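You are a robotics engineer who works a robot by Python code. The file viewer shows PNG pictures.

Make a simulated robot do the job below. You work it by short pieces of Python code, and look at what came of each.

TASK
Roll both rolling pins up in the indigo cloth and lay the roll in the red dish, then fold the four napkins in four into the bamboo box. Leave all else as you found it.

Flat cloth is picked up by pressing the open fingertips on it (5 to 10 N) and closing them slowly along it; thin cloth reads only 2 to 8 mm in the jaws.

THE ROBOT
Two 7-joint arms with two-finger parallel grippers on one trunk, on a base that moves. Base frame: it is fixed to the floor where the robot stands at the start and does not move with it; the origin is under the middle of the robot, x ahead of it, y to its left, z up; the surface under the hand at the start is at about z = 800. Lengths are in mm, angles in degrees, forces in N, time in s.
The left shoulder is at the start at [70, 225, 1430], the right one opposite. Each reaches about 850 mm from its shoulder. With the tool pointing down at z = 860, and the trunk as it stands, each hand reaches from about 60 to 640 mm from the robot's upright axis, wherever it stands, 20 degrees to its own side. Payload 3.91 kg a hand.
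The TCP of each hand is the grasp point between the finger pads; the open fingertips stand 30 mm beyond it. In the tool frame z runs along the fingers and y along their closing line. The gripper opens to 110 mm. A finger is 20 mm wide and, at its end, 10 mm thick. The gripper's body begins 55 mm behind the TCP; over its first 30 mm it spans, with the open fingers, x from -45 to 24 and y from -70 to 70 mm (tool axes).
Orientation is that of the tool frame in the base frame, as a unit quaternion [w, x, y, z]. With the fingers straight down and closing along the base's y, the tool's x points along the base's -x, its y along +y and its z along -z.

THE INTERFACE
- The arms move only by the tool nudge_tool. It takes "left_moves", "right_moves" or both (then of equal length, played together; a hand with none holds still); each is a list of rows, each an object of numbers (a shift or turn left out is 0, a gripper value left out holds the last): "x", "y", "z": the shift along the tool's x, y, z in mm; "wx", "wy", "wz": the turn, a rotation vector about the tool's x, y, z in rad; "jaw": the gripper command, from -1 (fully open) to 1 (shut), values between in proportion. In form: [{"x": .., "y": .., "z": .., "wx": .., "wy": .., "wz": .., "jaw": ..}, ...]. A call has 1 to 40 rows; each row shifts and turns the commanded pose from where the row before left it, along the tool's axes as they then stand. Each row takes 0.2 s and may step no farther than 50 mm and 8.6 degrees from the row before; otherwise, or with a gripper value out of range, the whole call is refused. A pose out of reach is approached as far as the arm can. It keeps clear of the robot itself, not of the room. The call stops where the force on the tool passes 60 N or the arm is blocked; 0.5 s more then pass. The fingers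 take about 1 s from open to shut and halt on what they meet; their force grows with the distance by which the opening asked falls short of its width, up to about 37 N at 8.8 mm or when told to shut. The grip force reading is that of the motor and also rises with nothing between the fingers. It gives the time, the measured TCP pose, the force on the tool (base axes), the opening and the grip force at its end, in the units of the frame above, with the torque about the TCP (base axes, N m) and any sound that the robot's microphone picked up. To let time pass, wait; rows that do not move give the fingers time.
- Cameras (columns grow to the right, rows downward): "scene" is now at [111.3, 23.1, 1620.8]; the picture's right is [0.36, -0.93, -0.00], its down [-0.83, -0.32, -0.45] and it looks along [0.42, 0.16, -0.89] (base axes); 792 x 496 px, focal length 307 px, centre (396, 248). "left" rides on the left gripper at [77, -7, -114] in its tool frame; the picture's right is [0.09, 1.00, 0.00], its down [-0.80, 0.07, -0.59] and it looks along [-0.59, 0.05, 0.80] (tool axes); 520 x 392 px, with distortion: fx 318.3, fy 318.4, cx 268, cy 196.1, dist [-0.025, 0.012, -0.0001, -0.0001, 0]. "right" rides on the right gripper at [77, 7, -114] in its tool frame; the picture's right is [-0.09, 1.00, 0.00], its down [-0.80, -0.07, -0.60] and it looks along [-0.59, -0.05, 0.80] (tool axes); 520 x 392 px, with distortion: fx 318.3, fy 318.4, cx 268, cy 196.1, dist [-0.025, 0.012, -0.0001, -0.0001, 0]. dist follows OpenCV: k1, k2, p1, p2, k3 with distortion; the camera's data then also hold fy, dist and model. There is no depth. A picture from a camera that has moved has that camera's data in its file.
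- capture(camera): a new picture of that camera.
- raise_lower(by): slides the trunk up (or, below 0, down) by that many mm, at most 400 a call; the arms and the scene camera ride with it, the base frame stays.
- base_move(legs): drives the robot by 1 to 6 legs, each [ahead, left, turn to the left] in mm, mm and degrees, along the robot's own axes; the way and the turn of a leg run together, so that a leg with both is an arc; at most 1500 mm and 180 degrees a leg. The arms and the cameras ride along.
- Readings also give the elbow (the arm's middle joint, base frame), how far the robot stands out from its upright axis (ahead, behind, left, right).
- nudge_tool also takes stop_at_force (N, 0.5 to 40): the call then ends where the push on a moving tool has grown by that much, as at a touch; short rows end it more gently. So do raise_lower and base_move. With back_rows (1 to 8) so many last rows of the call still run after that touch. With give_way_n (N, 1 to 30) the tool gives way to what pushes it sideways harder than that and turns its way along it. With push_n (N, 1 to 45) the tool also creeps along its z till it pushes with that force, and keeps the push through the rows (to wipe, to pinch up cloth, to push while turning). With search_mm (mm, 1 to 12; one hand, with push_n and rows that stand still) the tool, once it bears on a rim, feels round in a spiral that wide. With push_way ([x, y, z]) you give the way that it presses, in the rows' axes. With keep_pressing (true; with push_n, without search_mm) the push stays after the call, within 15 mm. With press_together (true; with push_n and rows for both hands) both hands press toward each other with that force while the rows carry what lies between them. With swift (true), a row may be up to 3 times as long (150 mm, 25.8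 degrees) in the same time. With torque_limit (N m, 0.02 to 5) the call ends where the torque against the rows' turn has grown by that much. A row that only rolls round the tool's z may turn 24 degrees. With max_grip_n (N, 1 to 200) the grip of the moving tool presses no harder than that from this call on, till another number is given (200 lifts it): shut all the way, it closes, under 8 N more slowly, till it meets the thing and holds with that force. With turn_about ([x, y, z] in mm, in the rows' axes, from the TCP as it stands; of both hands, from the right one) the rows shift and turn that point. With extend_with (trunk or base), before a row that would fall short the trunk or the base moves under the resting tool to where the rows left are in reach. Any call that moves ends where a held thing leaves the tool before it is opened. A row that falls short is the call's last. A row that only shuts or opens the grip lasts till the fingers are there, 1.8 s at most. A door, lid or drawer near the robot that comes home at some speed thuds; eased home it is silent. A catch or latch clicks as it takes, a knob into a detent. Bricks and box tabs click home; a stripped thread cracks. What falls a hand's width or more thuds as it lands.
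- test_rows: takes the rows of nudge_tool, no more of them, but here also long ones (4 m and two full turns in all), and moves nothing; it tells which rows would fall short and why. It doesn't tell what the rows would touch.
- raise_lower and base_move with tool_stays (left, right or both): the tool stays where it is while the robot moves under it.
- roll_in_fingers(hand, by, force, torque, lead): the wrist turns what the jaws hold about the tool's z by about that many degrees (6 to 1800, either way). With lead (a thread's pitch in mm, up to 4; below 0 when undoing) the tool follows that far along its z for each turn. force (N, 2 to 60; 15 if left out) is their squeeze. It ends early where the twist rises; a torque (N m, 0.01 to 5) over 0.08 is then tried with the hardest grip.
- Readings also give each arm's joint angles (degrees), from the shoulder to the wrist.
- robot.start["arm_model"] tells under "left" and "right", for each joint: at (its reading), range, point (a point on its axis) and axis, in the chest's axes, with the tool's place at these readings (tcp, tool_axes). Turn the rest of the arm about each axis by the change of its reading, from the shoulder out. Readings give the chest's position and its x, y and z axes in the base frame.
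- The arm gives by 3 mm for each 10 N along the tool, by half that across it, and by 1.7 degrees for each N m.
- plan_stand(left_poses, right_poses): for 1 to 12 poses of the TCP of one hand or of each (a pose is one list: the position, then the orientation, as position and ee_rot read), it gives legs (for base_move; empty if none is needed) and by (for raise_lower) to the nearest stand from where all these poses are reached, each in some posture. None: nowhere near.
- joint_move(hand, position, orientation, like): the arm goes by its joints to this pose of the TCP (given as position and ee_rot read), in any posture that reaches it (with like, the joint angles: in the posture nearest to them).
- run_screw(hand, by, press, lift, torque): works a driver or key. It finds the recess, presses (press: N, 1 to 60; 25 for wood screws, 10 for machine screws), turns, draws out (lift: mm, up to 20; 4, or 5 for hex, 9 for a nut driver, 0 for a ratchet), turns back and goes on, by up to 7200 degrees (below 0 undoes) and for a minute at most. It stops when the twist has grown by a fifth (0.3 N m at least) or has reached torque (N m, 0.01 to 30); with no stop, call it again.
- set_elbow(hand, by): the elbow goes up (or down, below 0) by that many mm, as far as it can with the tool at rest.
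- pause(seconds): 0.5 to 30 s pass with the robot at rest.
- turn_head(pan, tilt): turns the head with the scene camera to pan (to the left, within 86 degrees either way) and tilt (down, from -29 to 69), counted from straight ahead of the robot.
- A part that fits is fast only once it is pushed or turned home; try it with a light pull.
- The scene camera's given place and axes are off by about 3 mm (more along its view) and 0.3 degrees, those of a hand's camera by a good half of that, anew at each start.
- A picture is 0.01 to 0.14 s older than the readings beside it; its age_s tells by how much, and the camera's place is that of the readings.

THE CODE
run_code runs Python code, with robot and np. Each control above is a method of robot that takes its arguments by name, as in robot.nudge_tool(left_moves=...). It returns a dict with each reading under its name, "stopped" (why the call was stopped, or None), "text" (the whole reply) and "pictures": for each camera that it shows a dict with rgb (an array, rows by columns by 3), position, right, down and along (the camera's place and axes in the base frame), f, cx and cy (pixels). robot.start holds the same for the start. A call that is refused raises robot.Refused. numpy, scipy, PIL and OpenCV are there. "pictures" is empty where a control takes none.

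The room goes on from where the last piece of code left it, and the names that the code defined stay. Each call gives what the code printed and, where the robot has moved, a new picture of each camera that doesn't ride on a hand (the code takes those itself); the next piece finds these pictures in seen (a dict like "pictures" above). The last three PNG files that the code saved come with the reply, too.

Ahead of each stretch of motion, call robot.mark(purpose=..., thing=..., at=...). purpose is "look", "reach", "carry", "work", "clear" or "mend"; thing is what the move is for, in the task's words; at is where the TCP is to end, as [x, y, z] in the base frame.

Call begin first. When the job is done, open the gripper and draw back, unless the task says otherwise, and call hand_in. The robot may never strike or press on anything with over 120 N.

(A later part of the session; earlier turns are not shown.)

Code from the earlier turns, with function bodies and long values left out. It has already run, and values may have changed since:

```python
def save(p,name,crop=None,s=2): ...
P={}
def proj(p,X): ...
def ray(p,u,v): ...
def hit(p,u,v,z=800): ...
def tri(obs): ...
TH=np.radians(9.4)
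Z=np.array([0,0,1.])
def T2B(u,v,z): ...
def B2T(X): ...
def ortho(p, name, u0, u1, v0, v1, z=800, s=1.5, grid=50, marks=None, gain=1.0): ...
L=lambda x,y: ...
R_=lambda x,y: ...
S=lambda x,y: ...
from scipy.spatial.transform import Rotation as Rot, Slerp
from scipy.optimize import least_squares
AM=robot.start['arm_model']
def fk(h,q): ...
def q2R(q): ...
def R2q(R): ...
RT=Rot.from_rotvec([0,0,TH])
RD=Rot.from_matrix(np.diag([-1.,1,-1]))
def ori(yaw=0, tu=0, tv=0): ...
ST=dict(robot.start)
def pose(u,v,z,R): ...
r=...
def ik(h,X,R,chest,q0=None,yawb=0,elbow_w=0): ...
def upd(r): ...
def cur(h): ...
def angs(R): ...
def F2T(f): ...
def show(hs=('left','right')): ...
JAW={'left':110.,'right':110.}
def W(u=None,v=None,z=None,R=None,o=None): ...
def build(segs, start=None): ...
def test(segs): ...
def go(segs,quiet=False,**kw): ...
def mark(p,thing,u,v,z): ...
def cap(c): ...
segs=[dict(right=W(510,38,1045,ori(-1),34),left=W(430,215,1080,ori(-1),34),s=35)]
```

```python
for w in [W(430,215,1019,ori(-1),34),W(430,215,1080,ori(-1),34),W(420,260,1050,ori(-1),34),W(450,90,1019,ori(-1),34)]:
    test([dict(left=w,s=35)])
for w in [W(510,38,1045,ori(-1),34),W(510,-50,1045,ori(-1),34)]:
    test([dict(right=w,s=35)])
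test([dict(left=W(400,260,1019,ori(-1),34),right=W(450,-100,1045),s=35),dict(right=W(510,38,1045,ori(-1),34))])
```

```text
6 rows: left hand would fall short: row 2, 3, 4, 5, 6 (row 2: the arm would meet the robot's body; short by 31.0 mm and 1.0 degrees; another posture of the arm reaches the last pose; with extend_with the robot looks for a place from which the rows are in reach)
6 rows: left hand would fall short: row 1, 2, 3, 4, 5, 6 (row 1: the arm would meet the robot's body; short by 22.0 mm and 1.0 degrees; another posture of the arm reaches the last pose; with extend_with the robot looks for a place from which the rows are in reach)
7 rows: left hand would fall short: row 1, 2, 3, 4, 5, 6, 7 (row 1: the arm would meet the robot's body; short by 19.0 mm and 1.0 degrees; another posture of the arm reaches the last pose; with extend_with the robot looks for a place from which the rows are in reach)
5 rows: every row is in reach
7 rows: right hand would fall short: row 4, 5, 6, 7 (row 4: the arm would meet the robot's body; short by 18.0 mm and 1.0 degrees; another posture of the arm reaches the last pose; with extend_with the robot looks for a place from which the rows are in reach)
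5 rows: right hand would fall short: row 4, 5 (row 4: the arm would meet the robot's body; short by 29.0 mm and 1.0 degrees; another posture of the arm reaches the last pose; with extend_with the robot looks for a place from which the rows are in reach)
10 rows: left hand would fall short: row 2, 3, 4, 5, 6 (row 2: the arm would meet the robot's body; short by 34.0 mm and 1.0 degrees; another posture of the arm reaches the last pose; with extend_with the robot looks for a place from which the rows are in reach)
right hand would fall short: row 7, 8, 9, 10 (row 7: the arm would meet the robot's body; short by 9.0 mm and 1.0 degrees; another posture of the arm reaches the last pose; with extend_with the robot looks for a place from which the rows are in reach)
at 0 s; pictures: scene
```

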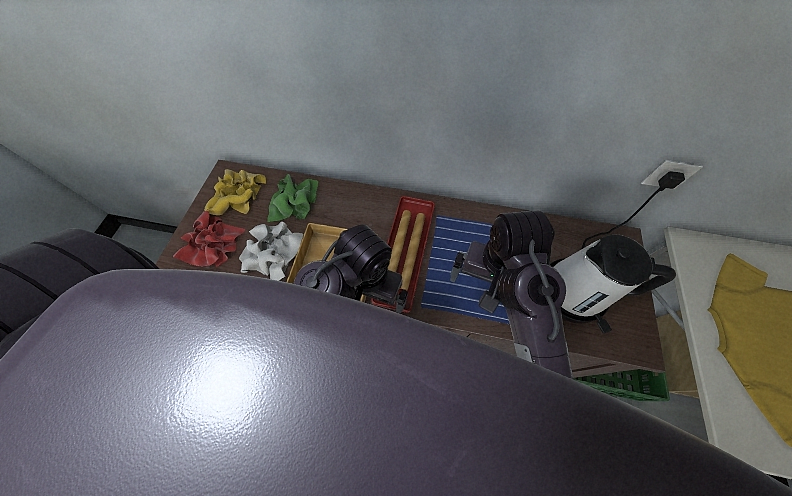

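```python
def iksw(h,X,R,chest,sw,q0=None,yawb=0):
    # sw: elbow swing outward from straight down (deg)
    m=AM[h];q0=np.array(m['at'] if q0 is None else q0,float)
    Rb=Rot.from_rotvec([0,0,np.radians(yawb)])
    Xc=Rb.inv().apply(np.asarray(X)-chest);Rc=Rb.inv()*R
    sg=1 if h=='left' else -1
    def f(q):
        p,Rm,pts=fk(h,q)
        return np.r_[p-Xc,300*(Rot.from_matrix(Rm)*Rc.inv()).as_rotvec(),2*(swiv(h,pts)-sw)]
    s=least_squares(f,q0)
    _,_,pts=fk(h,s.x)
    return np.round(s.x).astype(int),round(float(np.linalg.norm(s.fun[:6])),1),B2T(Rb.apply(pts[3])+chest)
def swiv(h,pts):
    a=pts[5]-pts[1];a/=np.linalg.norm(a);e=pts[3]-pts[1];d=-Z+a*a[2];d/=np.linalg.norm(d);o=np.cross(a,d)*(1 if h=='left' else -1)
    return np.degrees(np.arctan2(e@o,e@d))
ch=np.array([2.5,.5,1430.])
for h in('left','right'): print(h,swiv(h,fk(h,AM[h]['at'])[2]))
for h,p in [('left',(339,132,1019)),('left',(430,215,1019)),('left',(450,90,1019)),('right',(480,-65,1045)),('right',(510,38,1045)),('right',(510,38,980))]:
    for sw in(-10,0,10,20,30): print(h,p,sw,*iksw(h,T2B(*p),ori(-1),ch,sw))
test([dict(left=W(430,215,970,ori(-1),34),right=W(510,38,980,ori(-1),34),s=35)])
test([dict(left=W(430,215,1019,ori(-1,-15),34),right=W(510,38,1000,ori(-1),34),s=35)])
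```

```text
left -1.2992440966943077
right 0.6325661703571026
left (339, 132, 1019) -10 [ -25   -6    0  127  -24 -103   29] 0.0 [  -5.6  196.9 1151.5]
left (339, 132, 1019) 0 [ -25    4   -8  128    0 -103   18] 0.0 [   1.9  245.6 1150.5]
left (339, 132, 1019) 10 [ -22   13  -17  127   24 -103    6] 0.0 [  25.3  288.8 1151.5]
left (339, 132, 1019) 20 [ -17   22  -27  126   46 -106   -4] 0.0 [  61.4  324.1 1155.6]
left (339, 132, 1019) 30 [  -9   30  -37  124   65 -109  -12] 0.0 [ 103.7  350.8 1164.5]
left (430, 215, 1019) -10 [  -6  -10   21  114  -28 -107   13] 0.0 [  88.1  165.3 1133.7]
left (430, 215, 1019) 0 [  -9   -2   10  115    0 -106   -2] 0.0 [  78.   210.2 1131.1]
left (430, 215, 1019) 10 [  -9    8    0  114   28 -107  -17] 0.0 [  86.9  255.3 1133.7]
left (430, 215, 1019) 20 [  -6   17  -10  112   52 -110  -30] 0.0 [ 110.   296.1 1142.2]
left (430, 215, 1019) 30 [  -1   26  -20  109   71 -115  -39] 0.0 [ 138.4  330.4 1156.6]
left (450, 90, 1019) -10 [  -1   -9    2  106  -31 -107   37] 0.0 [ 114.2  162.5 1133.7]
left (450, 90, 1019) 0 [  -1    0  -10  107    0 -106   18] 0.0 [ 118.   206.3 1130. ]
left (450, 90, 1019) 10 [   2    9  -22  106   31 -107    0] 0.0 [ 142.3  242.8 1133.7]
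left (450, 90, 1019) 20 [   9   16  -33  103   58 -111  -15] 0.0 [ 178.3  269.6 1144.7]
left (450, 90, 1019) 30 [  16   21  -44   99   76 -117  -25] 0.0 [ 214.3  289.  1161.2]
right (480, -65, 1045) -10 [  19  -19  -11   80  -49 -109   56] 0.0 [ 157.9 -151.2 1169.7]
right (480, -65, 1045) 0 [  18  -10  -28   85    0 -106   22] 0.0 [ 150.4 -189.  1157.4]
right (480, -65, 1045) 10 [  26   -6  -44   80   49 -109  -13] 0.0 [ 180.9 -212.5 1169.7]
right (480, -65, 1045) 20 [  35   -5  -56   71   79 -117  -34] 0.0 [ 217.5 -222.9 1193.6]
right (480, -65, 1045) 30 [  42   -3  -66   65   93 -127  -42] 0.0 [ 241.7 -232.1 1214.5]
right (510, 38, 1045) -10 [  29  -22  -28   64  -14 -100   41] 7.3 [ 197.2 -136.8 1198.1]
right (510, 38, 1045) 0 [ 29 -22 -32  63  -4 -99  34] 0.0 [ 198.3 -139.1 1198. ]
right (510, 38, 1045) 10 [  30  -21  -38   64   15 -100   20] 7.3 [ 199.7 -141.2 1198.1]
right (510, 38, 1045) 20 [  58  -28  -97   18  116 -164  -55] 24.4 [ 271.6 -113.7 1293.2]
right (510, 38, 1045) 30 [  59  -27 -103   19  117 -170  -52] 25.4 [ 275.5 -119.8 1294.8]
right (510, 38, 980) -10 [ 29 -26 -35  48  35 -87   0] 0.0 [ 198.2 -116.1 1208.6]
right (510, 38, 980) 0 [ 29 -21 -33  54   0 -89  31] 0.0 [ 197.4 -139.6 1197.1]
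right (510, 38, 980) 10 [ 34 -20 -30  48 -35 -87  62] 0.0 [ 218.  -150.9 1208.7]
right (510, 38, 980) 20 [ 39 -20 -31  42 -50 -82  77] 0.0 [ 237.7 -155.5 1224.9]
right (510, 38, 980) 30 [ 44 -19 -34  37 -58 -77  87] 0.0 [ 252.2 -157.9 1239.6]
7 rows: left hand would fall short: row 3, 4, 5, 6, 7 (row 3: the arm would meet the robot's body; short by 17.0 mm and 1.0 degrees; another posture of the arm reaches the last pose; with extend_with the robot looks for a place from which the rows are in reach)
right hand would fall short: row 4, 5, 6, 7 (row 4: the arm would meet the robot's body; short by 11.0 mm and 0.0 degrees; the last pose is in reach with the trunk moved by -50.0 mm; with extend_with the robot looks for a place from which the rows are in reach)
7 rows: right hand would fall short: row 4, 5, 6, 7 (row 4: the arm would meet the robot's body; short by 11.0 mm and 0.0 degrees; the last pose is in reach with the trunk moved by -50.0 mm; with extend_with the robot looks for a place from which the rows are in reach)
at 0 s; pictures: scene
```

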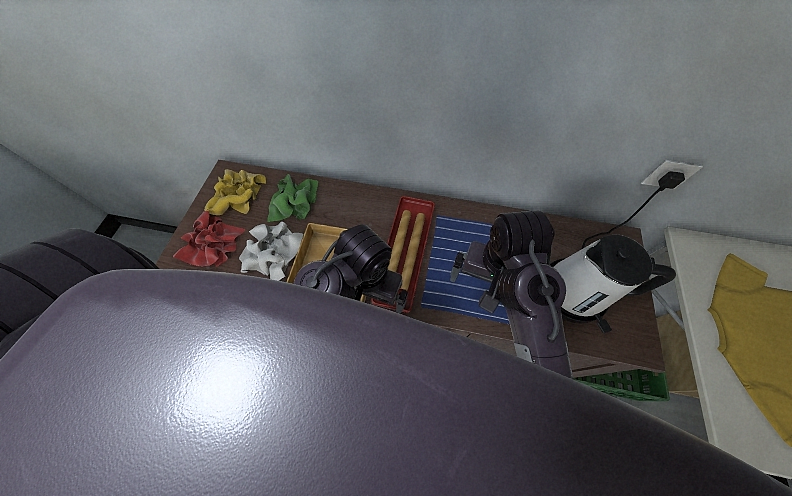

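```python
segs=[dict(right=W(430,-45,1025,ori(-8,-10),34),left=W(360,160,1030,ori(-6,-12),34),s=35),
      dict(right=W(510,38,990,ori(-1),34),left=W(430,230,1030,ori(-1,-18),34),s=35)]
r=test(segs)
if 'every row' in r['text'] and 'short' not in r['text']:
    mark('reach','rolling pin',510,38,841)
    go(segs)
    upd(robot.raise_lower(by=-90)); show()
    cap('right');save(P['right'],'r.png')
```

```text
8 rows: right hand would fall short: row 6, 7, 8 (row 6: the arm would meet the robot's body; short by 20.0 mm and 2.0 degrees; the last pose is in reach with the trunk moved by -50.0 mm; with extend_with the robot looks for a place from which the rows are in reach)
at 0 s; pictures: scene
```

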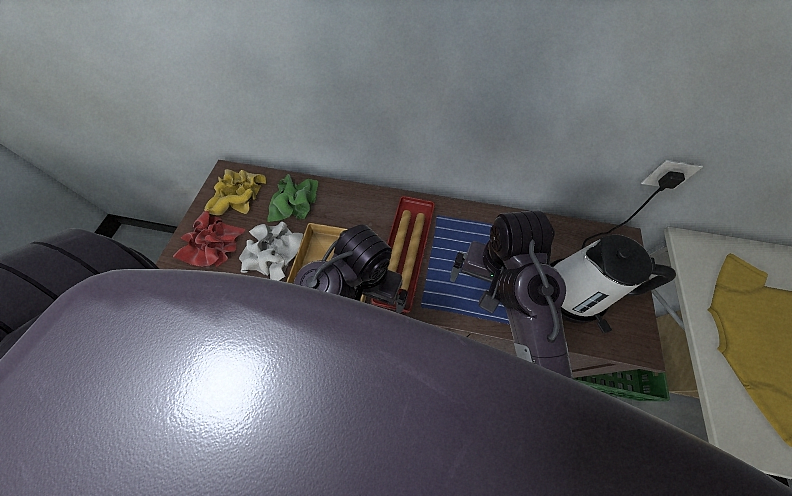

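```python
for cz in (1430,1350,1290):
  ch=np.array([2.5,.5,cz])
  for h,p,y in [('left',(481,38,841),-1),('left',(481,38,900),-1),('left',(448,-135,843),-90),('left',(490,-135,843),-90),('left',(375,-75,830),-90),('left',(460,-75,900),-90),('left',(625,-75,830),-90),('right',(625,-250,830),-90)]:
    print(cz,h,p,*iksw(h,T2B(*p),ori(y),ch,0),*iksw(h,T2B(*p),ori(y),ch,12))
# equivalent of chest 1350, tested from here 80 mm higher
test([dict(left=W(481,38,1000,ori(-1),34),right=W(330,-230,1045,ori(-60)),s=35),dict(left=W(z=921)),dict(left=W(z=970)),dict(left=W(448,-135,970,ori(-90))),dict(left=W(z=923)),dict(left=W(490))])
```

```text
1430 left (481, 38, 841) [  9  -2 -15  67   0 -76  24] 0.0 [ 168.1  181.9 1137.7] [ 12   3 -19  65 -26 -74  51] 0.0 [ 190.2  207.6 1141.9]
1430 left (481, 38, 900) [  6  -2 -15  79   0 -86  24] 0.0 [ 156.   187.5 1134.9] [ 13   3 -13  73 -53 -82  73] 0.0 [ 196.   208.5 1143.6]
1430 left (448, -135, 843) [ 22 -15 -33  44   0 -71 -45] 0.0 [ 213.9  101.4 1172. ] [ 26 -12 -37  42 -17 -69 -26] 0.0 [ 232.2  112.1 1176. ]
1430 left (490, -135, 843) [ 33 -19 -27  26   0 -64 -48] 0.0 [ 255.1   76.3 1206.6] [ 35 -18 -31  25 -11 -63 -36] 0.0 [ 264.5   82.3 1209.6]
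1430 left (375, -75, 830) [  5  -4 -37  69   0 -75 -43] 0.0 [ 140.4  173.9 1134. ] [ 10   1 -41  67 -25 -73 -16] 0.0 [ 171.1  190.7 1137.6]
1430 left (460, -75, 900) [ 13  -8 -29  69   0 -84 -51] 0.0 [ 182.8  148.5 1146.5] [  45  -16 -105   13  134 -171 -139] 28.4 [ 281.7   77.1 1226.4]
1430 left (625, -75, 830) [ 49 -15 -13   7   0 -53 -61] 53.2 [ 320.5   92.5 1256.2] [ 49 -15 -13   7   0 -53 -61] 53.2 [ 320.5   92.5 1256.2]
1430 right (625, -250, 830) [ 50  -6  -5   7   0 -53  88] 53.4 [ 277.3 -240.3 1256.1] [ 50  -6  -5   7   0 -53  88] 53.4 [ 277.3 -240.3 1256.1]
1350 left (481, 38, 841) [  6  -2 -15  83   0 -89  24] 0.0 [ 154.1  188.3 1054.5] [ 16   2 -10  73 -69 -85  86] 0.0 [ 208.1  202.  1067.8]
1350 left (481, 38, 900) [  6  -2 -15  92   0 -99  24] 0.0 [ 155.   187.9 1054.7] [  18    4  -37   82   74 -105  -30] 0.0 [ 214.   203.6 1070. ]
1350 left (448, -135, 843) [ 18 -12 -34  64   0 -86 -45] 0.0 [ 196.4  119.1 1078.7] [ 24 -10 -32  59 -42 -83  -6] 0.0 [ 230.1  126.7 1089.8]
1350 left (490, -135, 843) [ 25 -15 -29  54   0 -83 -48] 0.0 [ 226.2  102.3 1097.1] [ 30 -12 -29  50 -31 -80 -19] 0.0 [ 251.4  113.2 1106.1]
1350 left (375, -75, 830) [  2  -2 -37  86   0 -88 -43] 0.0 [ 128.6  186.3 1051.6] [  29  -14  -66   42  136 -121 -156] 0.0 [ 235.    98.  1103.4]
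1350 left (460, -75, 900) [ 13  -7 -29  82   0 -97 -51] 0.0 [ 180.   150.8 1065.3] [  34  -11  -56   53  109 -114 -138] 0.0 [ 266.   111.6 1116.1]
1350 left (625, -75, 830) [ 55 -16 -11   7   0 -62 -61] 15.1 [ 335.5   84.3 1203.1] [ 55 -16 -11   7   0 -62 -61] 15.1 [ 335.5   84.3 1203.1]
1350 right (625, -250, 830) [ 57  -7  -4   7   0 -62  88] 15.3 [ 294.4 -240.7 1203.1] [ 57  -7  -4   7   0 -62  88] 15.3 [ 294.4 -240.7 1203.1]
1290 left (481, 38, 841) [  6  -2 -15  92   0 -99  24] 0.0 [155.1 187.9 994.7] [  18    4  -37   83   73 -105  -29] 0.0 [ 213.1  204.4 1009.6]
1290 left (481, 38, 900) [   8   -2  -15  100    0 -108   24] 0.0 [164.6 183.5 996.8] [  14    7  -30   97   39 -111    0] 0.0 [ 197.9  220.3 1004.4]
1290 left (448, -135, 843) [ 17 -12 -34  75  -2 -96 -43] 0.0 [ 194.6  120.9 1017.5] [ 19 -11 -42  74  28 -97 -65] 9.6 [ 202.2  121.2 1020. ]
1290 left (490, -135, 843) [ 24 -14 -30  66   0 -93 -48] 0.0 [ 221.9  106.1 1033.5] [ 33 -14 -22  54 -59 -89   5] 0.0 [ 263.7  104.  1057.8]
1290 left (375, -75, 830) [  2  -2 -37  95   0 -98 -43] 0.0 [128.5 186.5 991.6] [  15    0  -59   86   74 -103  -97] 0.0 [ 190.6  179.5 1003.7]
1290 left (460, -75, 900) [  14   -8  -28   90    0 -106  -51] 0.0 [ 186.6  145.4 1008.3] [  23   -2  -46   85   49 -110  -84] 0.0 [ 229.6  164.5 1020.3]
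1290 left (625, -75, 830) [ 49 -15 -13  27   0 -78 -61] 0.0 [ 320.6   92.4 1116.3] [ 51 -13 -14  25 -14 -76 -48] 0.0 [ 328.8  100.1 1121.7]
1290 right (625, -250, 830) [ 51  -6  -5  27   0 -78  88] 0.0 [ 277.9 -240.3 1116.9] [ 52  -4  -7  25 -14 -76 101] 0.0 [ 281.1 -250.9 1122.3]
27 rows: left hand would fall short: row 17, 18, 19, 20, 21, 22, 23 (row 17: the arm would meet the robot's body; short by 5.0 mm and 2.0 degrees; another posture of the arm reaches the last pose; with extend_with the robot looks for a place from which the rows are in reach)
at 0 s; pictures: scene
```

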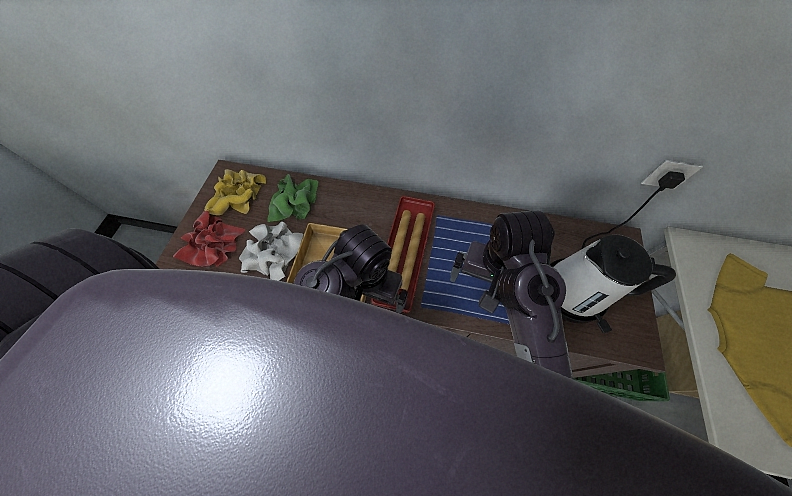

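```python
app=dict(left=W(476,38.5,905,ori(-1),34),right=W(350,-250,1000,ori(-60)),s=35)
r=test([app,dict(left=W(z=841)),dict(left=W(z=885)),dict(left=W(475,-130,880,ori(-90))),dict(left=W(z=843)),dict(left=W(435))])
if 'short' not in r['text']:
    mark('reach','rolling pin',476,38.5,841)
    go([app])
    cap('left');save(P['left'],'l.png')
    ortho(P['left'],'l2.png',330,600,-60,160,z=817,s=4,grid=20)
```

```text
25 rows: left hand would fall short: row 24 (row 24: the arm would meet the robot's body; short by 12.0 mm and 0.0 degrees; another posture of the arm reaches the last pose; with extend_with the robot looks for a place from which the rows are in reach)
at 0 s; pictures: scene
```

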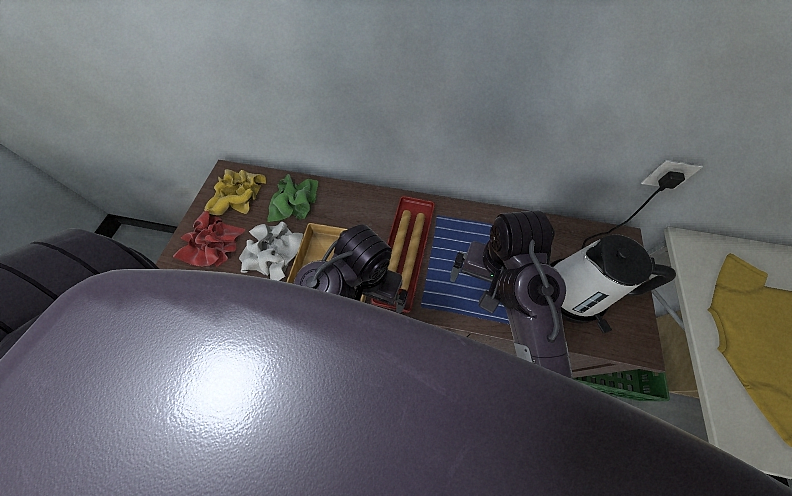

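```python
app=dict(left=W(476,38.5,945,ori(-1),34),right=W(350,-250,1010,ori(-60)),s=35)
r=test([app,dict(left=W(z=881)),dict(left=W(z=922)),dict(left=W(475,-130,915,ori(-90))),dict(left=W(z=883)),dict(left=W(435)),dict(left=W(625,-75,980))])
if 'short' not in r['text']:
    mark('reach','rolling pin',476,38.5,841)
    go([app],quiet=True)
    upd(robot.raise_lower(by=-40)); show()
    cap('left');save(P['left'],'l.png')
    ortho(P['left'],'l2.png',330,600,-60,160,z=817,s=4,grid=20)
```

```text
31 rows: every row is in reach
["left joints allow a turn about the tool's z of: [260.0, -220.0]", "right joints allow a turn about the tool's z of: [150.0, -30.0]"]
L [475.5  37.3 906.1] ang [-0.9  0.2 -0. ] open 34.3 grip 0.0 F [-0.3 -0.4  0.6] elb [ 147.3  191.5 1094. ] q [  5  -1 -16  89   1 -94  23]
R [ 349.5 -250.3  970.2] ang [-60.1  -0.1   0.1] open 109.9 grip 0.1 F [-0.6 -0.   1.1] elb [  -4.3 -258.8 1093. ] q [ -10    7  -13  115   17 -104   48]
t 3.3 stopped None chest [   3.4   -1.  1390.5]
at 3 s; pictures: scene, l.png, l2.png
```

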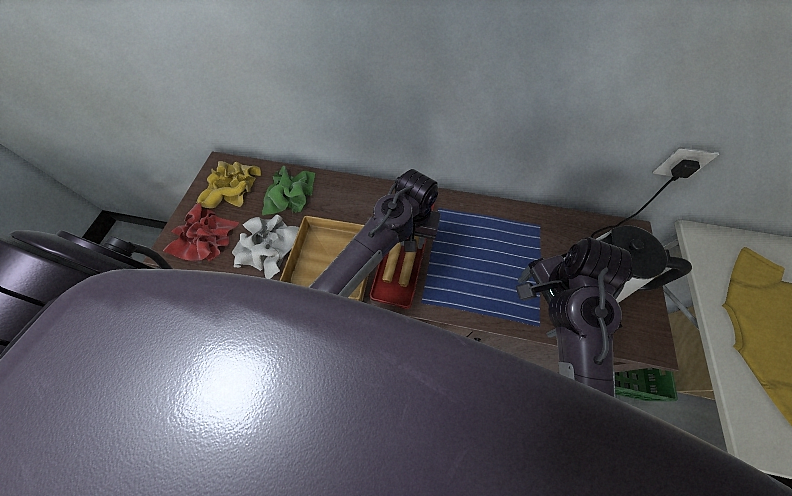

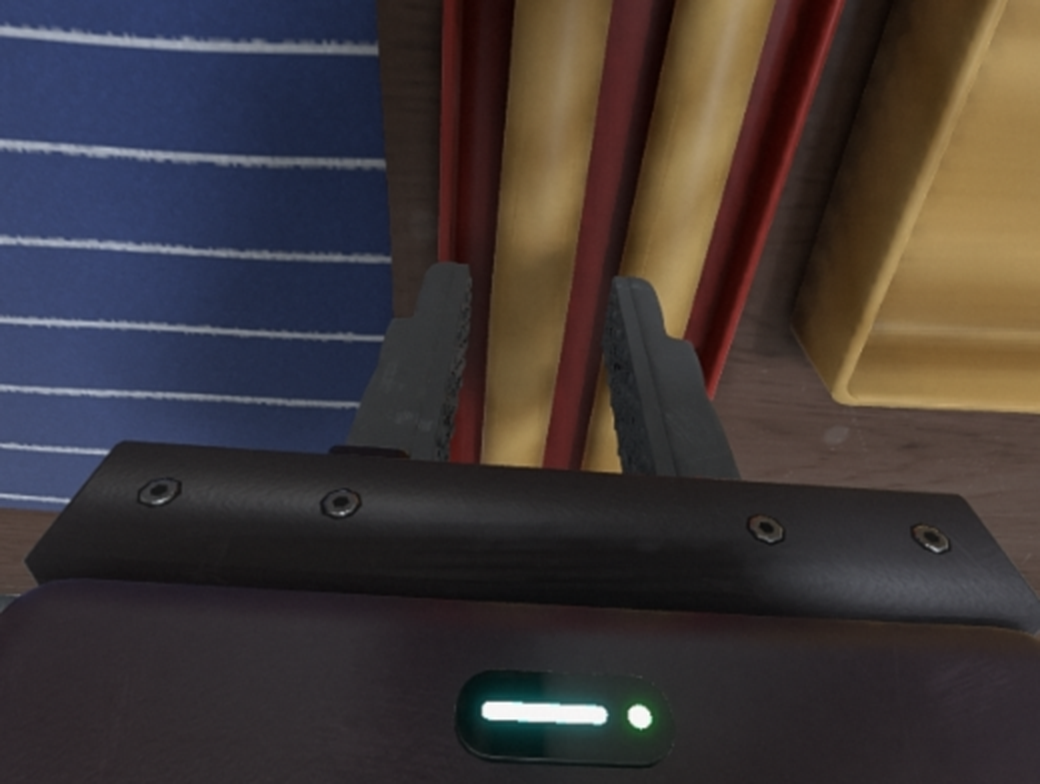

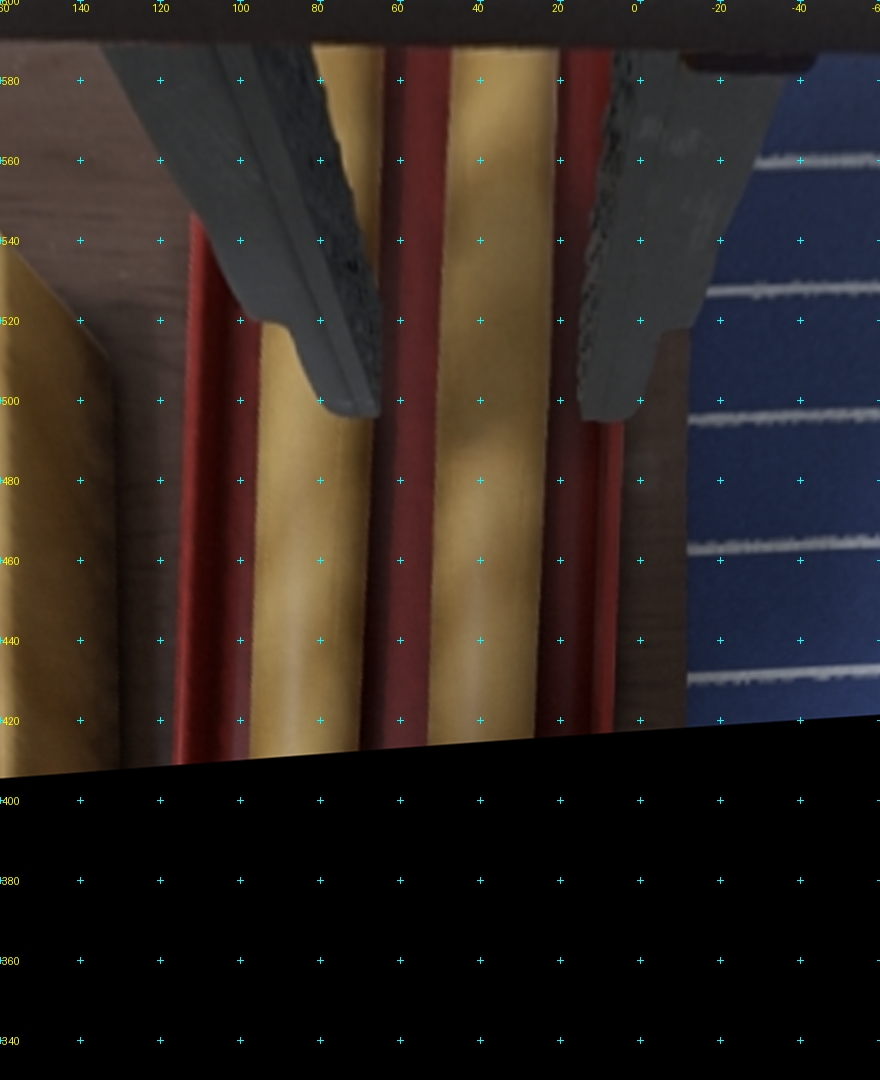

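```python
r=go([dict(left=W(476,38.7,865,ori(-1.6)),s=30)],quiet=True)
r=go([dict(left=W(476,38.7,841,ori(-1.6)),s=8)],stop_at_force=8)
if not r['stopped']:
    go([dict(left=W(v=38,o=0))])
```

```text
["left joints allow a turn about the tool's z of: [340.0, -110.0]"]
["left joints allow a turn about the tool's z of: [340.0, -80.0]"]
L [476.   39.  840.9] ang [-1.9 -0.2 -0.1] open 34.3 grip 0.1 F [ 1.1 -1.1 -0.7] elb [ 151.   189.9 1094. ] q [  6  -1 -16  78   1 -83  22]
t 6.2 stopped None chest [   3.8   -1.  1390.4]
["left joints allow a turn about the tool's z of: [340.0, -80.0]"]
L [476.5  37.7 841.3] ang [-1.8  0.3 -0. ] open 26.4 grip 36.9 F [1.2 0.2 0.2] elb [ 152.7  187.6 1095. ] q [  6  -2 -16  77   1 -83  22]
t 6.9 stopped None chest [   3.5   -0.9 1390.5]
at 7 s; pictures: scene
```

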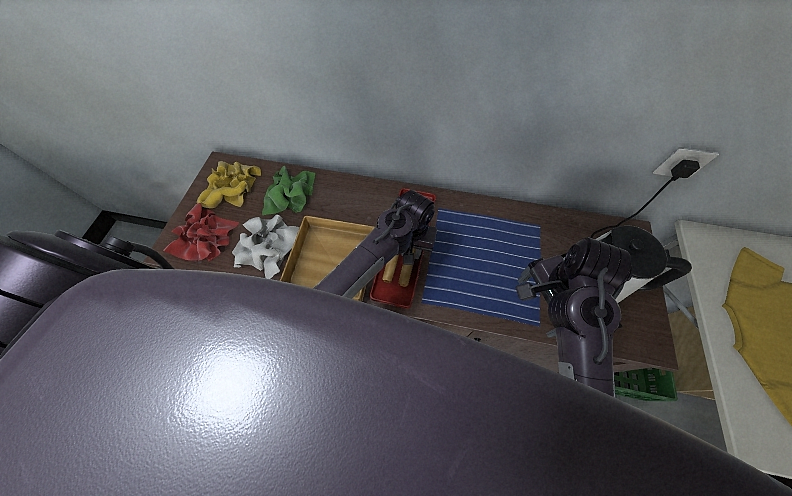

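```python
_go=go
def go(segs,quiet=False,**kw):
    rows,op,tr=build(segs); n=len(next(iter(rows.values())))
    for i in range(0,n,40):
        r=upd(robot.nudge_tool(**{k:v[i:i+40] for k,v in rows.items()},**kw))
        if r['stopped']: break
    JAW.update(op)
    extra=[l for l in r['text'].split('\n') if not any(l.startswith(k) for k in('t:','left_','right_','trunk t','robot x','stands','chest','head pan','left joints allow','right joints allow'))]
    if extra: print(extra)
    if not quiet: show([k[:-6] for k in rows])
    return r
mark('carry','rolling pin',476,-130,839)
go([dict(left=W(z=875),s=20),dict(left=W(476,10,882,ori(-12))),dict(left=W(476,-115,872,ori(-82))),dict(left=W(476,-130,850,ori(-90.4)),s=20)])
cap('left');save(P['left'],'l.png');cap('right');save(P['right'],'r.png')
ortho(cap('scene'),'s.png',300,750,-400,150,z=826,s=2)
```

```text
L [ 475.3 -130.4  850.1] ang [-90.2  -0.1   0.2] open 26.4 grip 37.0 F [ 0.8  0.8 -0.2] elb [ 249.6  123.9 1141. ] q [ 29 -10 -34  48 -34 -75 -13]
t 10.5 stopped None chest [   4.2   -1.8 1389.7]
at 11 s; pictures: scene, l.png, r.png, s.png
```

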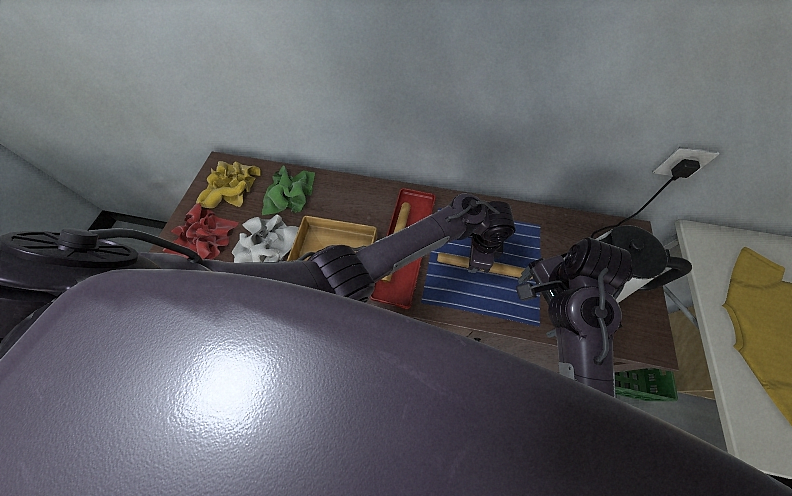

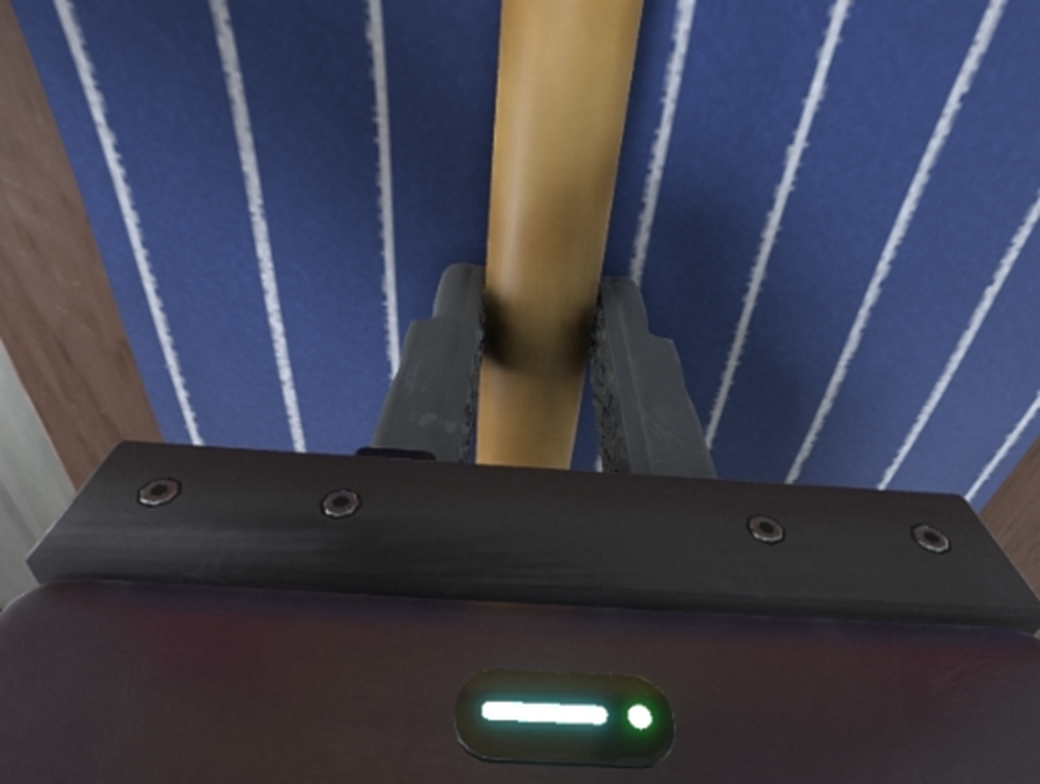

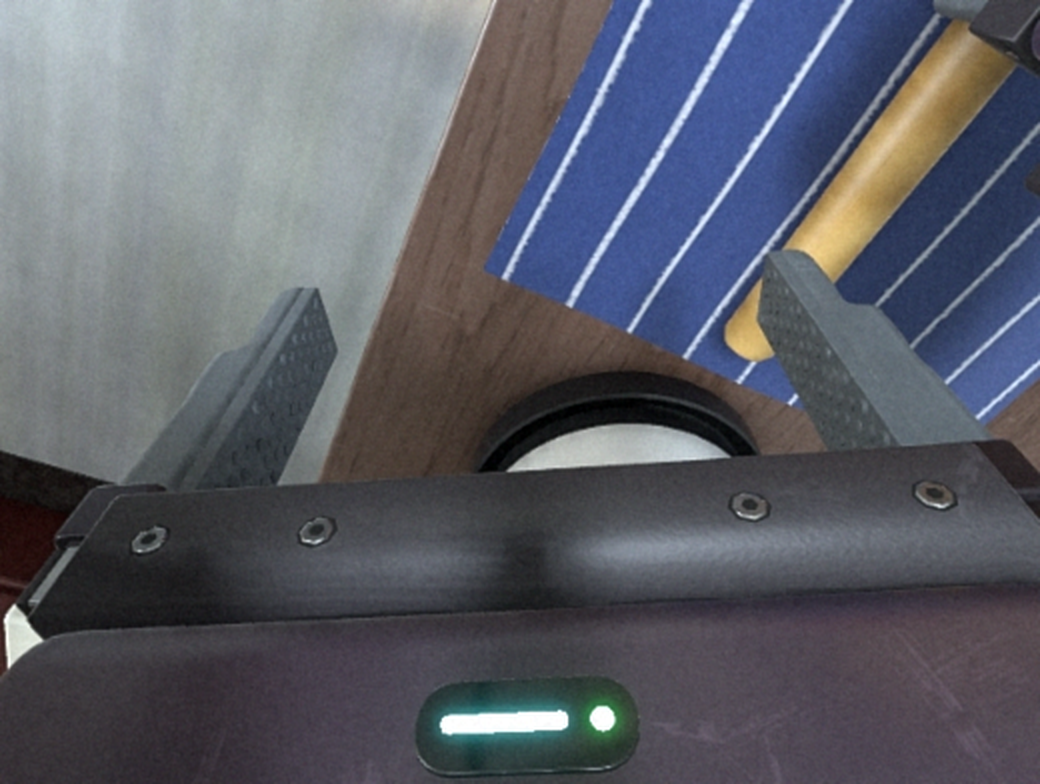

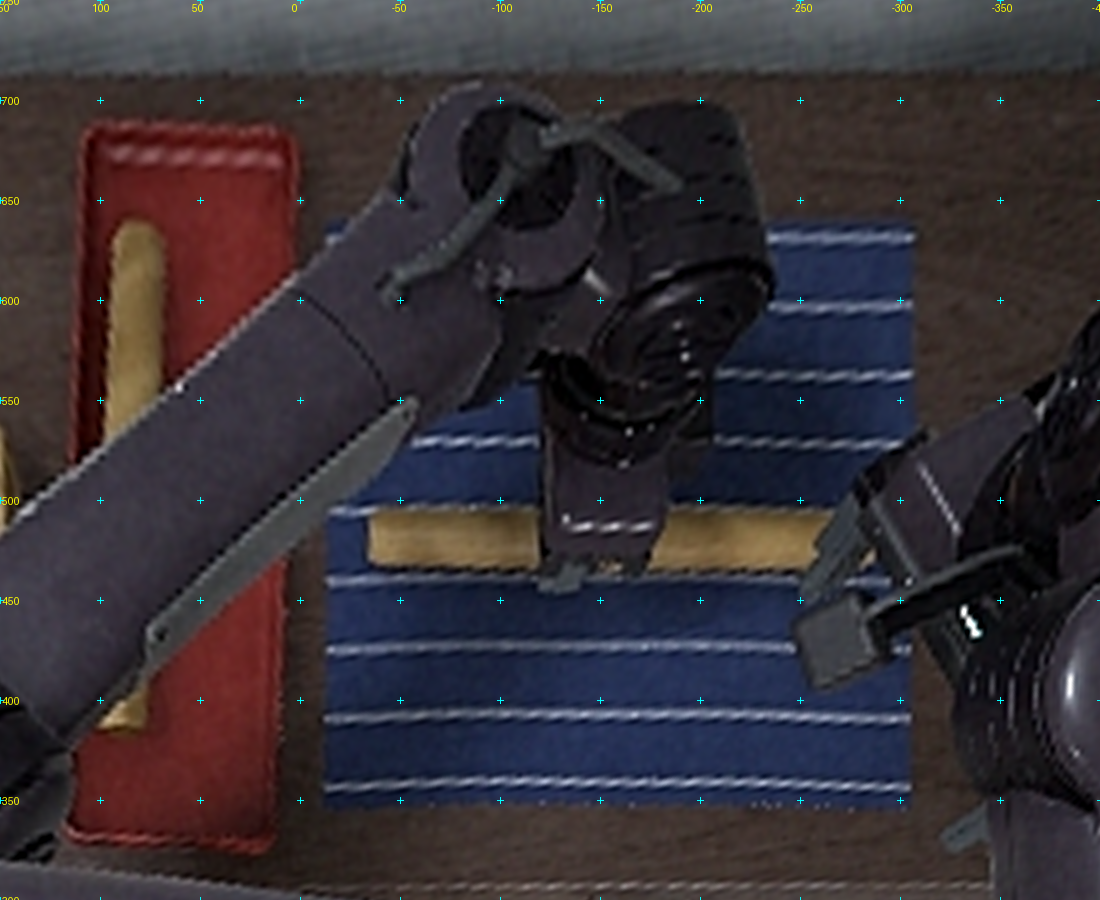

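```python
go([dict(left=W(476,-133,838,ori(-90.2)),s=2.5)],stop_at_force=5)
```

```text
L [ 475.9 -133.   837.8] ang [-90.6  -0.2   0. ] open 26.4 grip 36.7 F [ 0.6  0.  -0.4] elb [ 259.9  119.1 1150. ] q [ 32 -10 -37  43 -36 -70 -11]
t 11.9 stopped None chest [   4.4   -2.  1390.5]
at 12 s; pictures: scene
```

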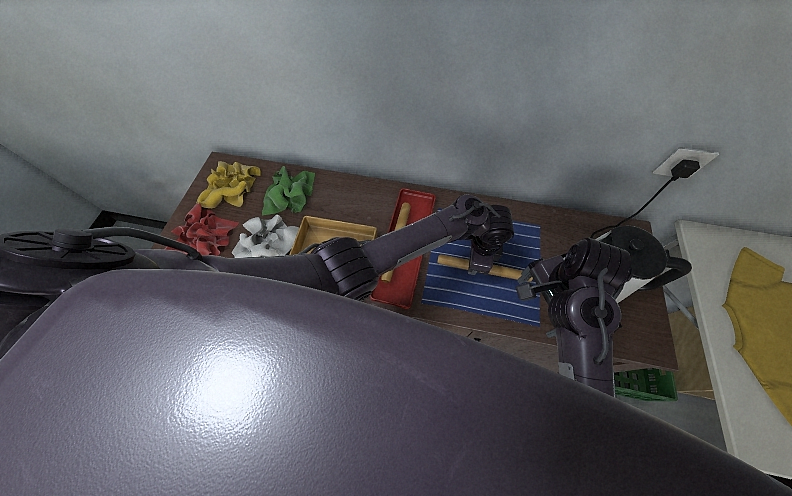

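```python
go([dict(left=W(476,-133,834.5),s=1.2)],stop_at_force=5)
cap('right');save(P['right'],'r.png',(330,0,520,220),4)
```

```text
["stopped in row 3 (left hand): the force on the tool changed by as much as was asked; the commanded pose now lies on the row's line, as far along as the tool got"]
L [ 475.8 -133.8  837.5] ang [-90.6  -0.1   0.1] open 26.4 grip 36.9 F [1.1 0.1 1. ] elb [ 260.8  118.  1150. ] q [ 32 -10 -37  42 -35 -70 -11]
t 13.2 stopped stopped in row 3 (left hand): the force on the tool changed by as much as was asked; the commanded pose now lies on the row's line, as far along as the tool got chest [   4.2   -1.8 1390.5]
at 13 s; pictures: scene, r.png
```

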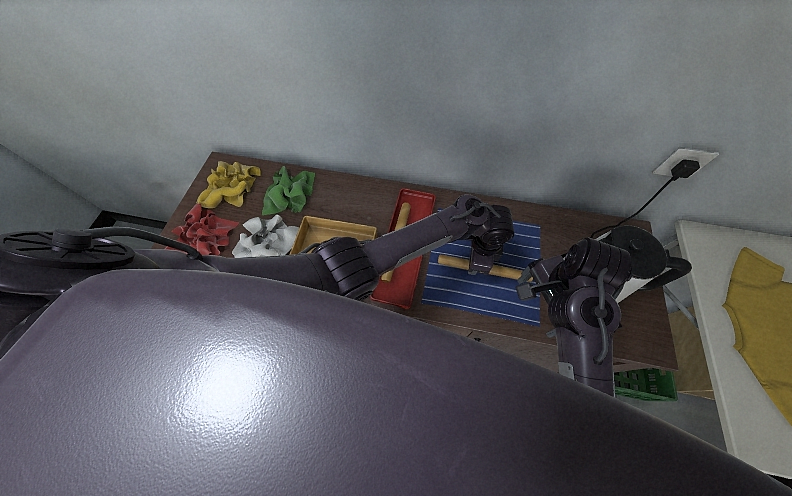

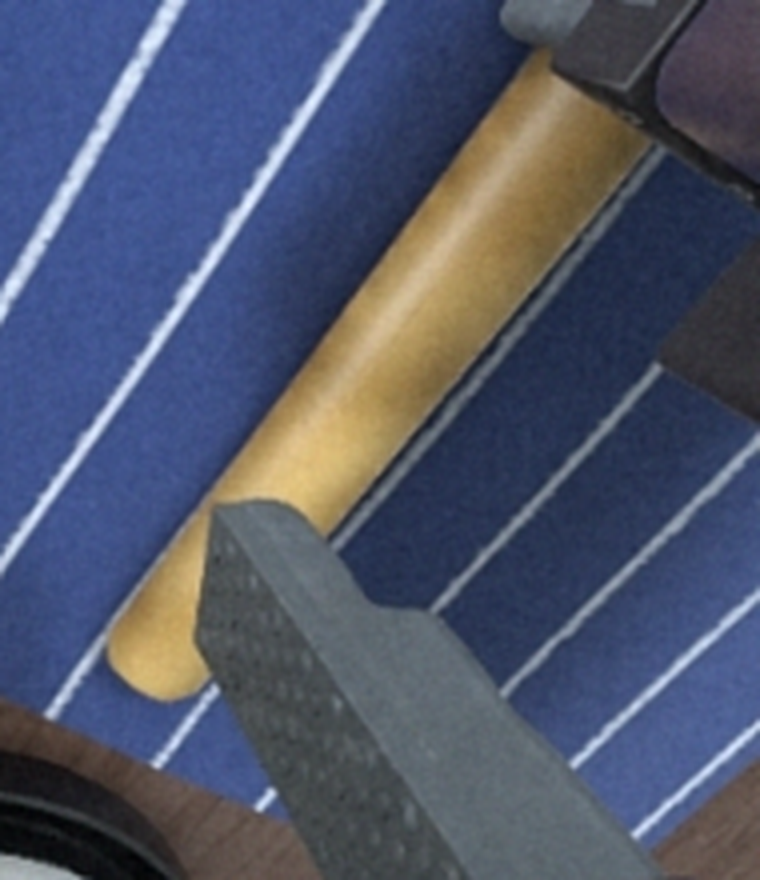

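```python
mark('clear','rolling pin',476,-134,875)
go([dict(left=W(o=35))],quiet=True)
mark('reach','second rolling pin',477,81,841)
go([dict(left=W(z=872),s=20),dict(left=W(476,-100,882,ori(-75))),dict(left=W(477,70,882,ori(-6))),dict(left=W(477,80.5,868,ori(-1.6)),s=20)])
ortho(cap('left'),'l2.png',400,600,-60,160,z=817,s=4,grid=20)
ortho(cap('scene'),'s.png',300,750,-400,150,z=814,s=2)
```

```text
L [476.2  81.3 868. ] ang [-1.3 -0.2  0. ] open 35.3 grip 0.1 F [1.  0.4 1. ] elb [ 137.2  204.3 1092. ] q [  2   0  -8  86 -15 -88  31]
t 17.4 stopped None chest [   3.6   -0.9 1390.6]
at 17 s; pictures: scene, l2.png, s.png
```

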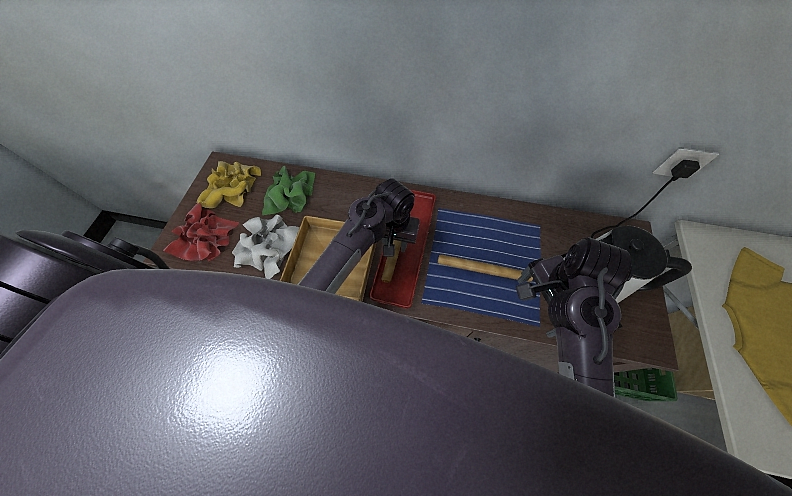

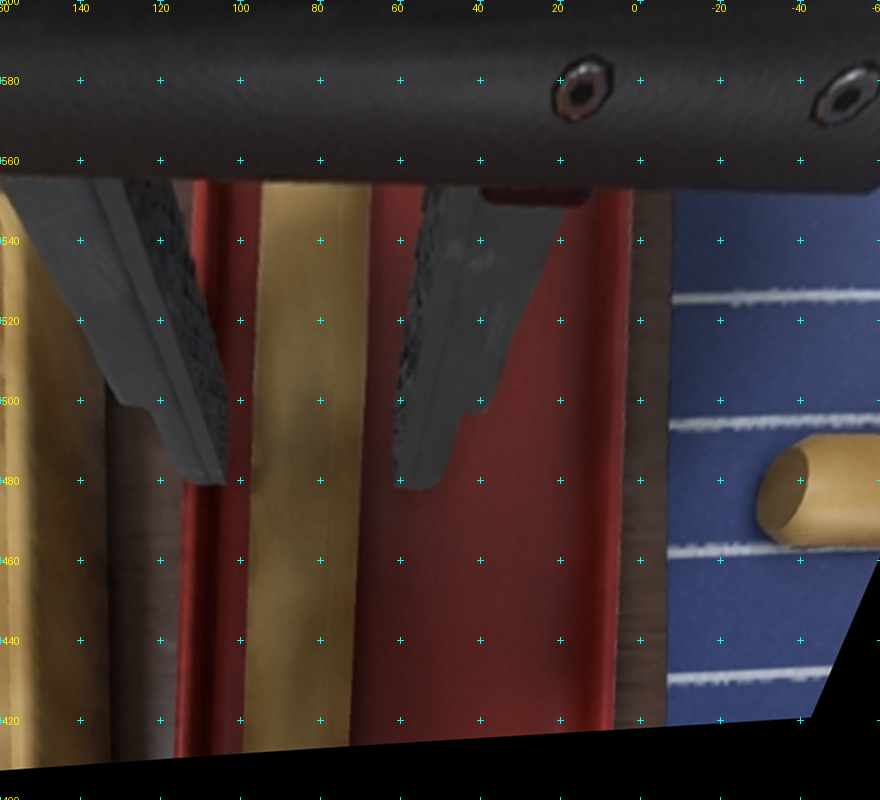

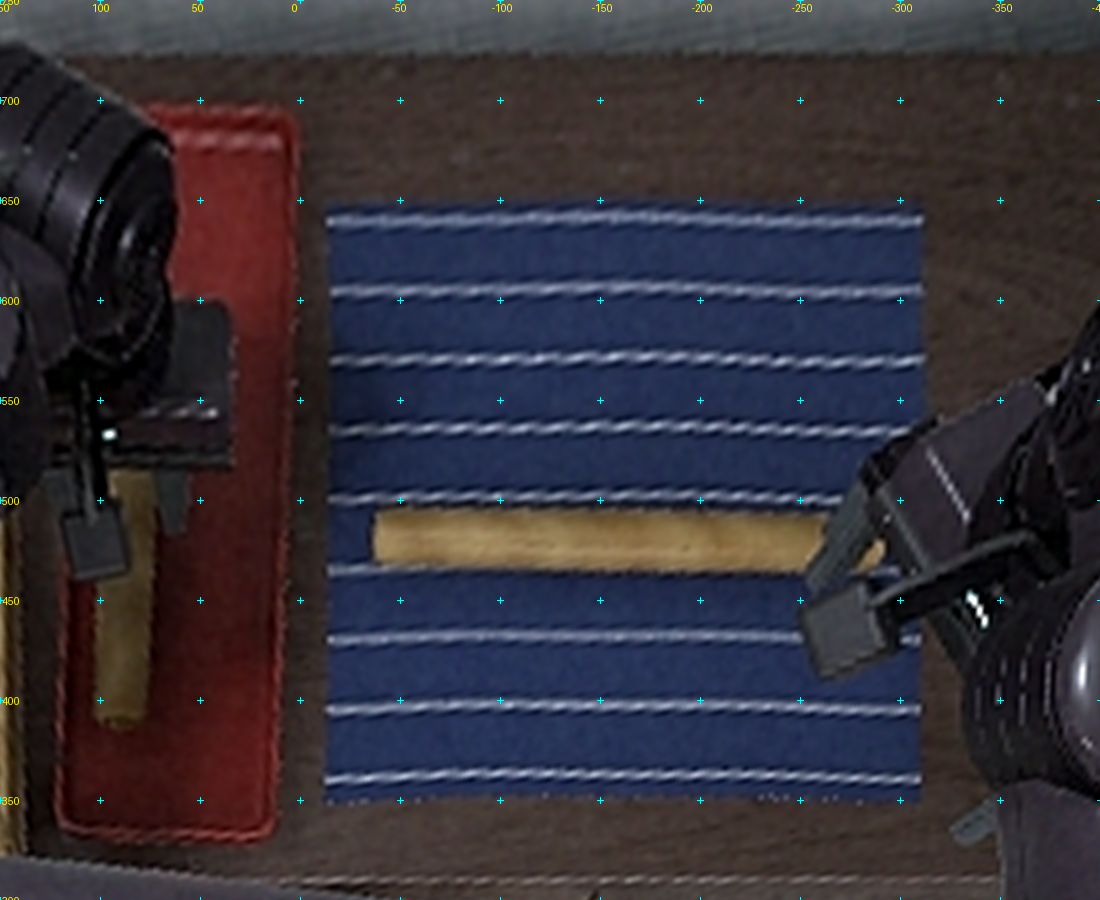

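```python
r=go([dict(left=W(477,81.3,841.3,ori(-1.6)),s=7)],stop_at_force=8)
if not r['stopped']:
    go([dict(left=W(v=83,o=0))])
    mark('carry','second rolling pin',436,-133,838)
    go([dict(left=W(z=878),s=20),dict(left=W(470,45,886,ori(-10))),dict(left=W(440,-118,876,ori(-83))),dict(left=W(436,-133,858,ori(-90.6)),s=20)],quiet=True)
    go([dict(left=W(436,-133.5,837.6,ori(-90.6)),s=5)],stop_at_force=6)
    cap('left');save(P['left'],'l.png')
```

```text
L [476.9  81.6 841.5] ang [-1.8 -0.1 -0.1] open 35.3 grip 0.1 F [ 0.4 -1.9  0.7] elb [ 144.   208.3 1092. ] q [  3   1  -9  81 -15 -83  31]
t 18.9 stopped None chest [   3.8   -0.7 1390.6]
L [477.2  82.8 841.1] ang [-1.8 -0.  -0.1] open 26.4 grip 37.3 F [ 0.4 -1.1  1.2] elb [ 144.   208.3 1092. ] q [  4   1  -9  80 -15 -83  31]
t 19.7 stopped None chest [   3.8   -0.7 1390.5]
L [ 436.1 -133.1  837.5] ang [-90.5  -0.1   0.2] open 26.4 grip 37.3 F [ 1.3 -0.8 -0.1] elb [ 238.4  135.9 1132. ] q [ 26  -8 -40  53 -40 -73  -2]
t 25.3 stopped None chest [   4.    -1.8 1390.9]
at 25 s; pictures: scene, l.png
```

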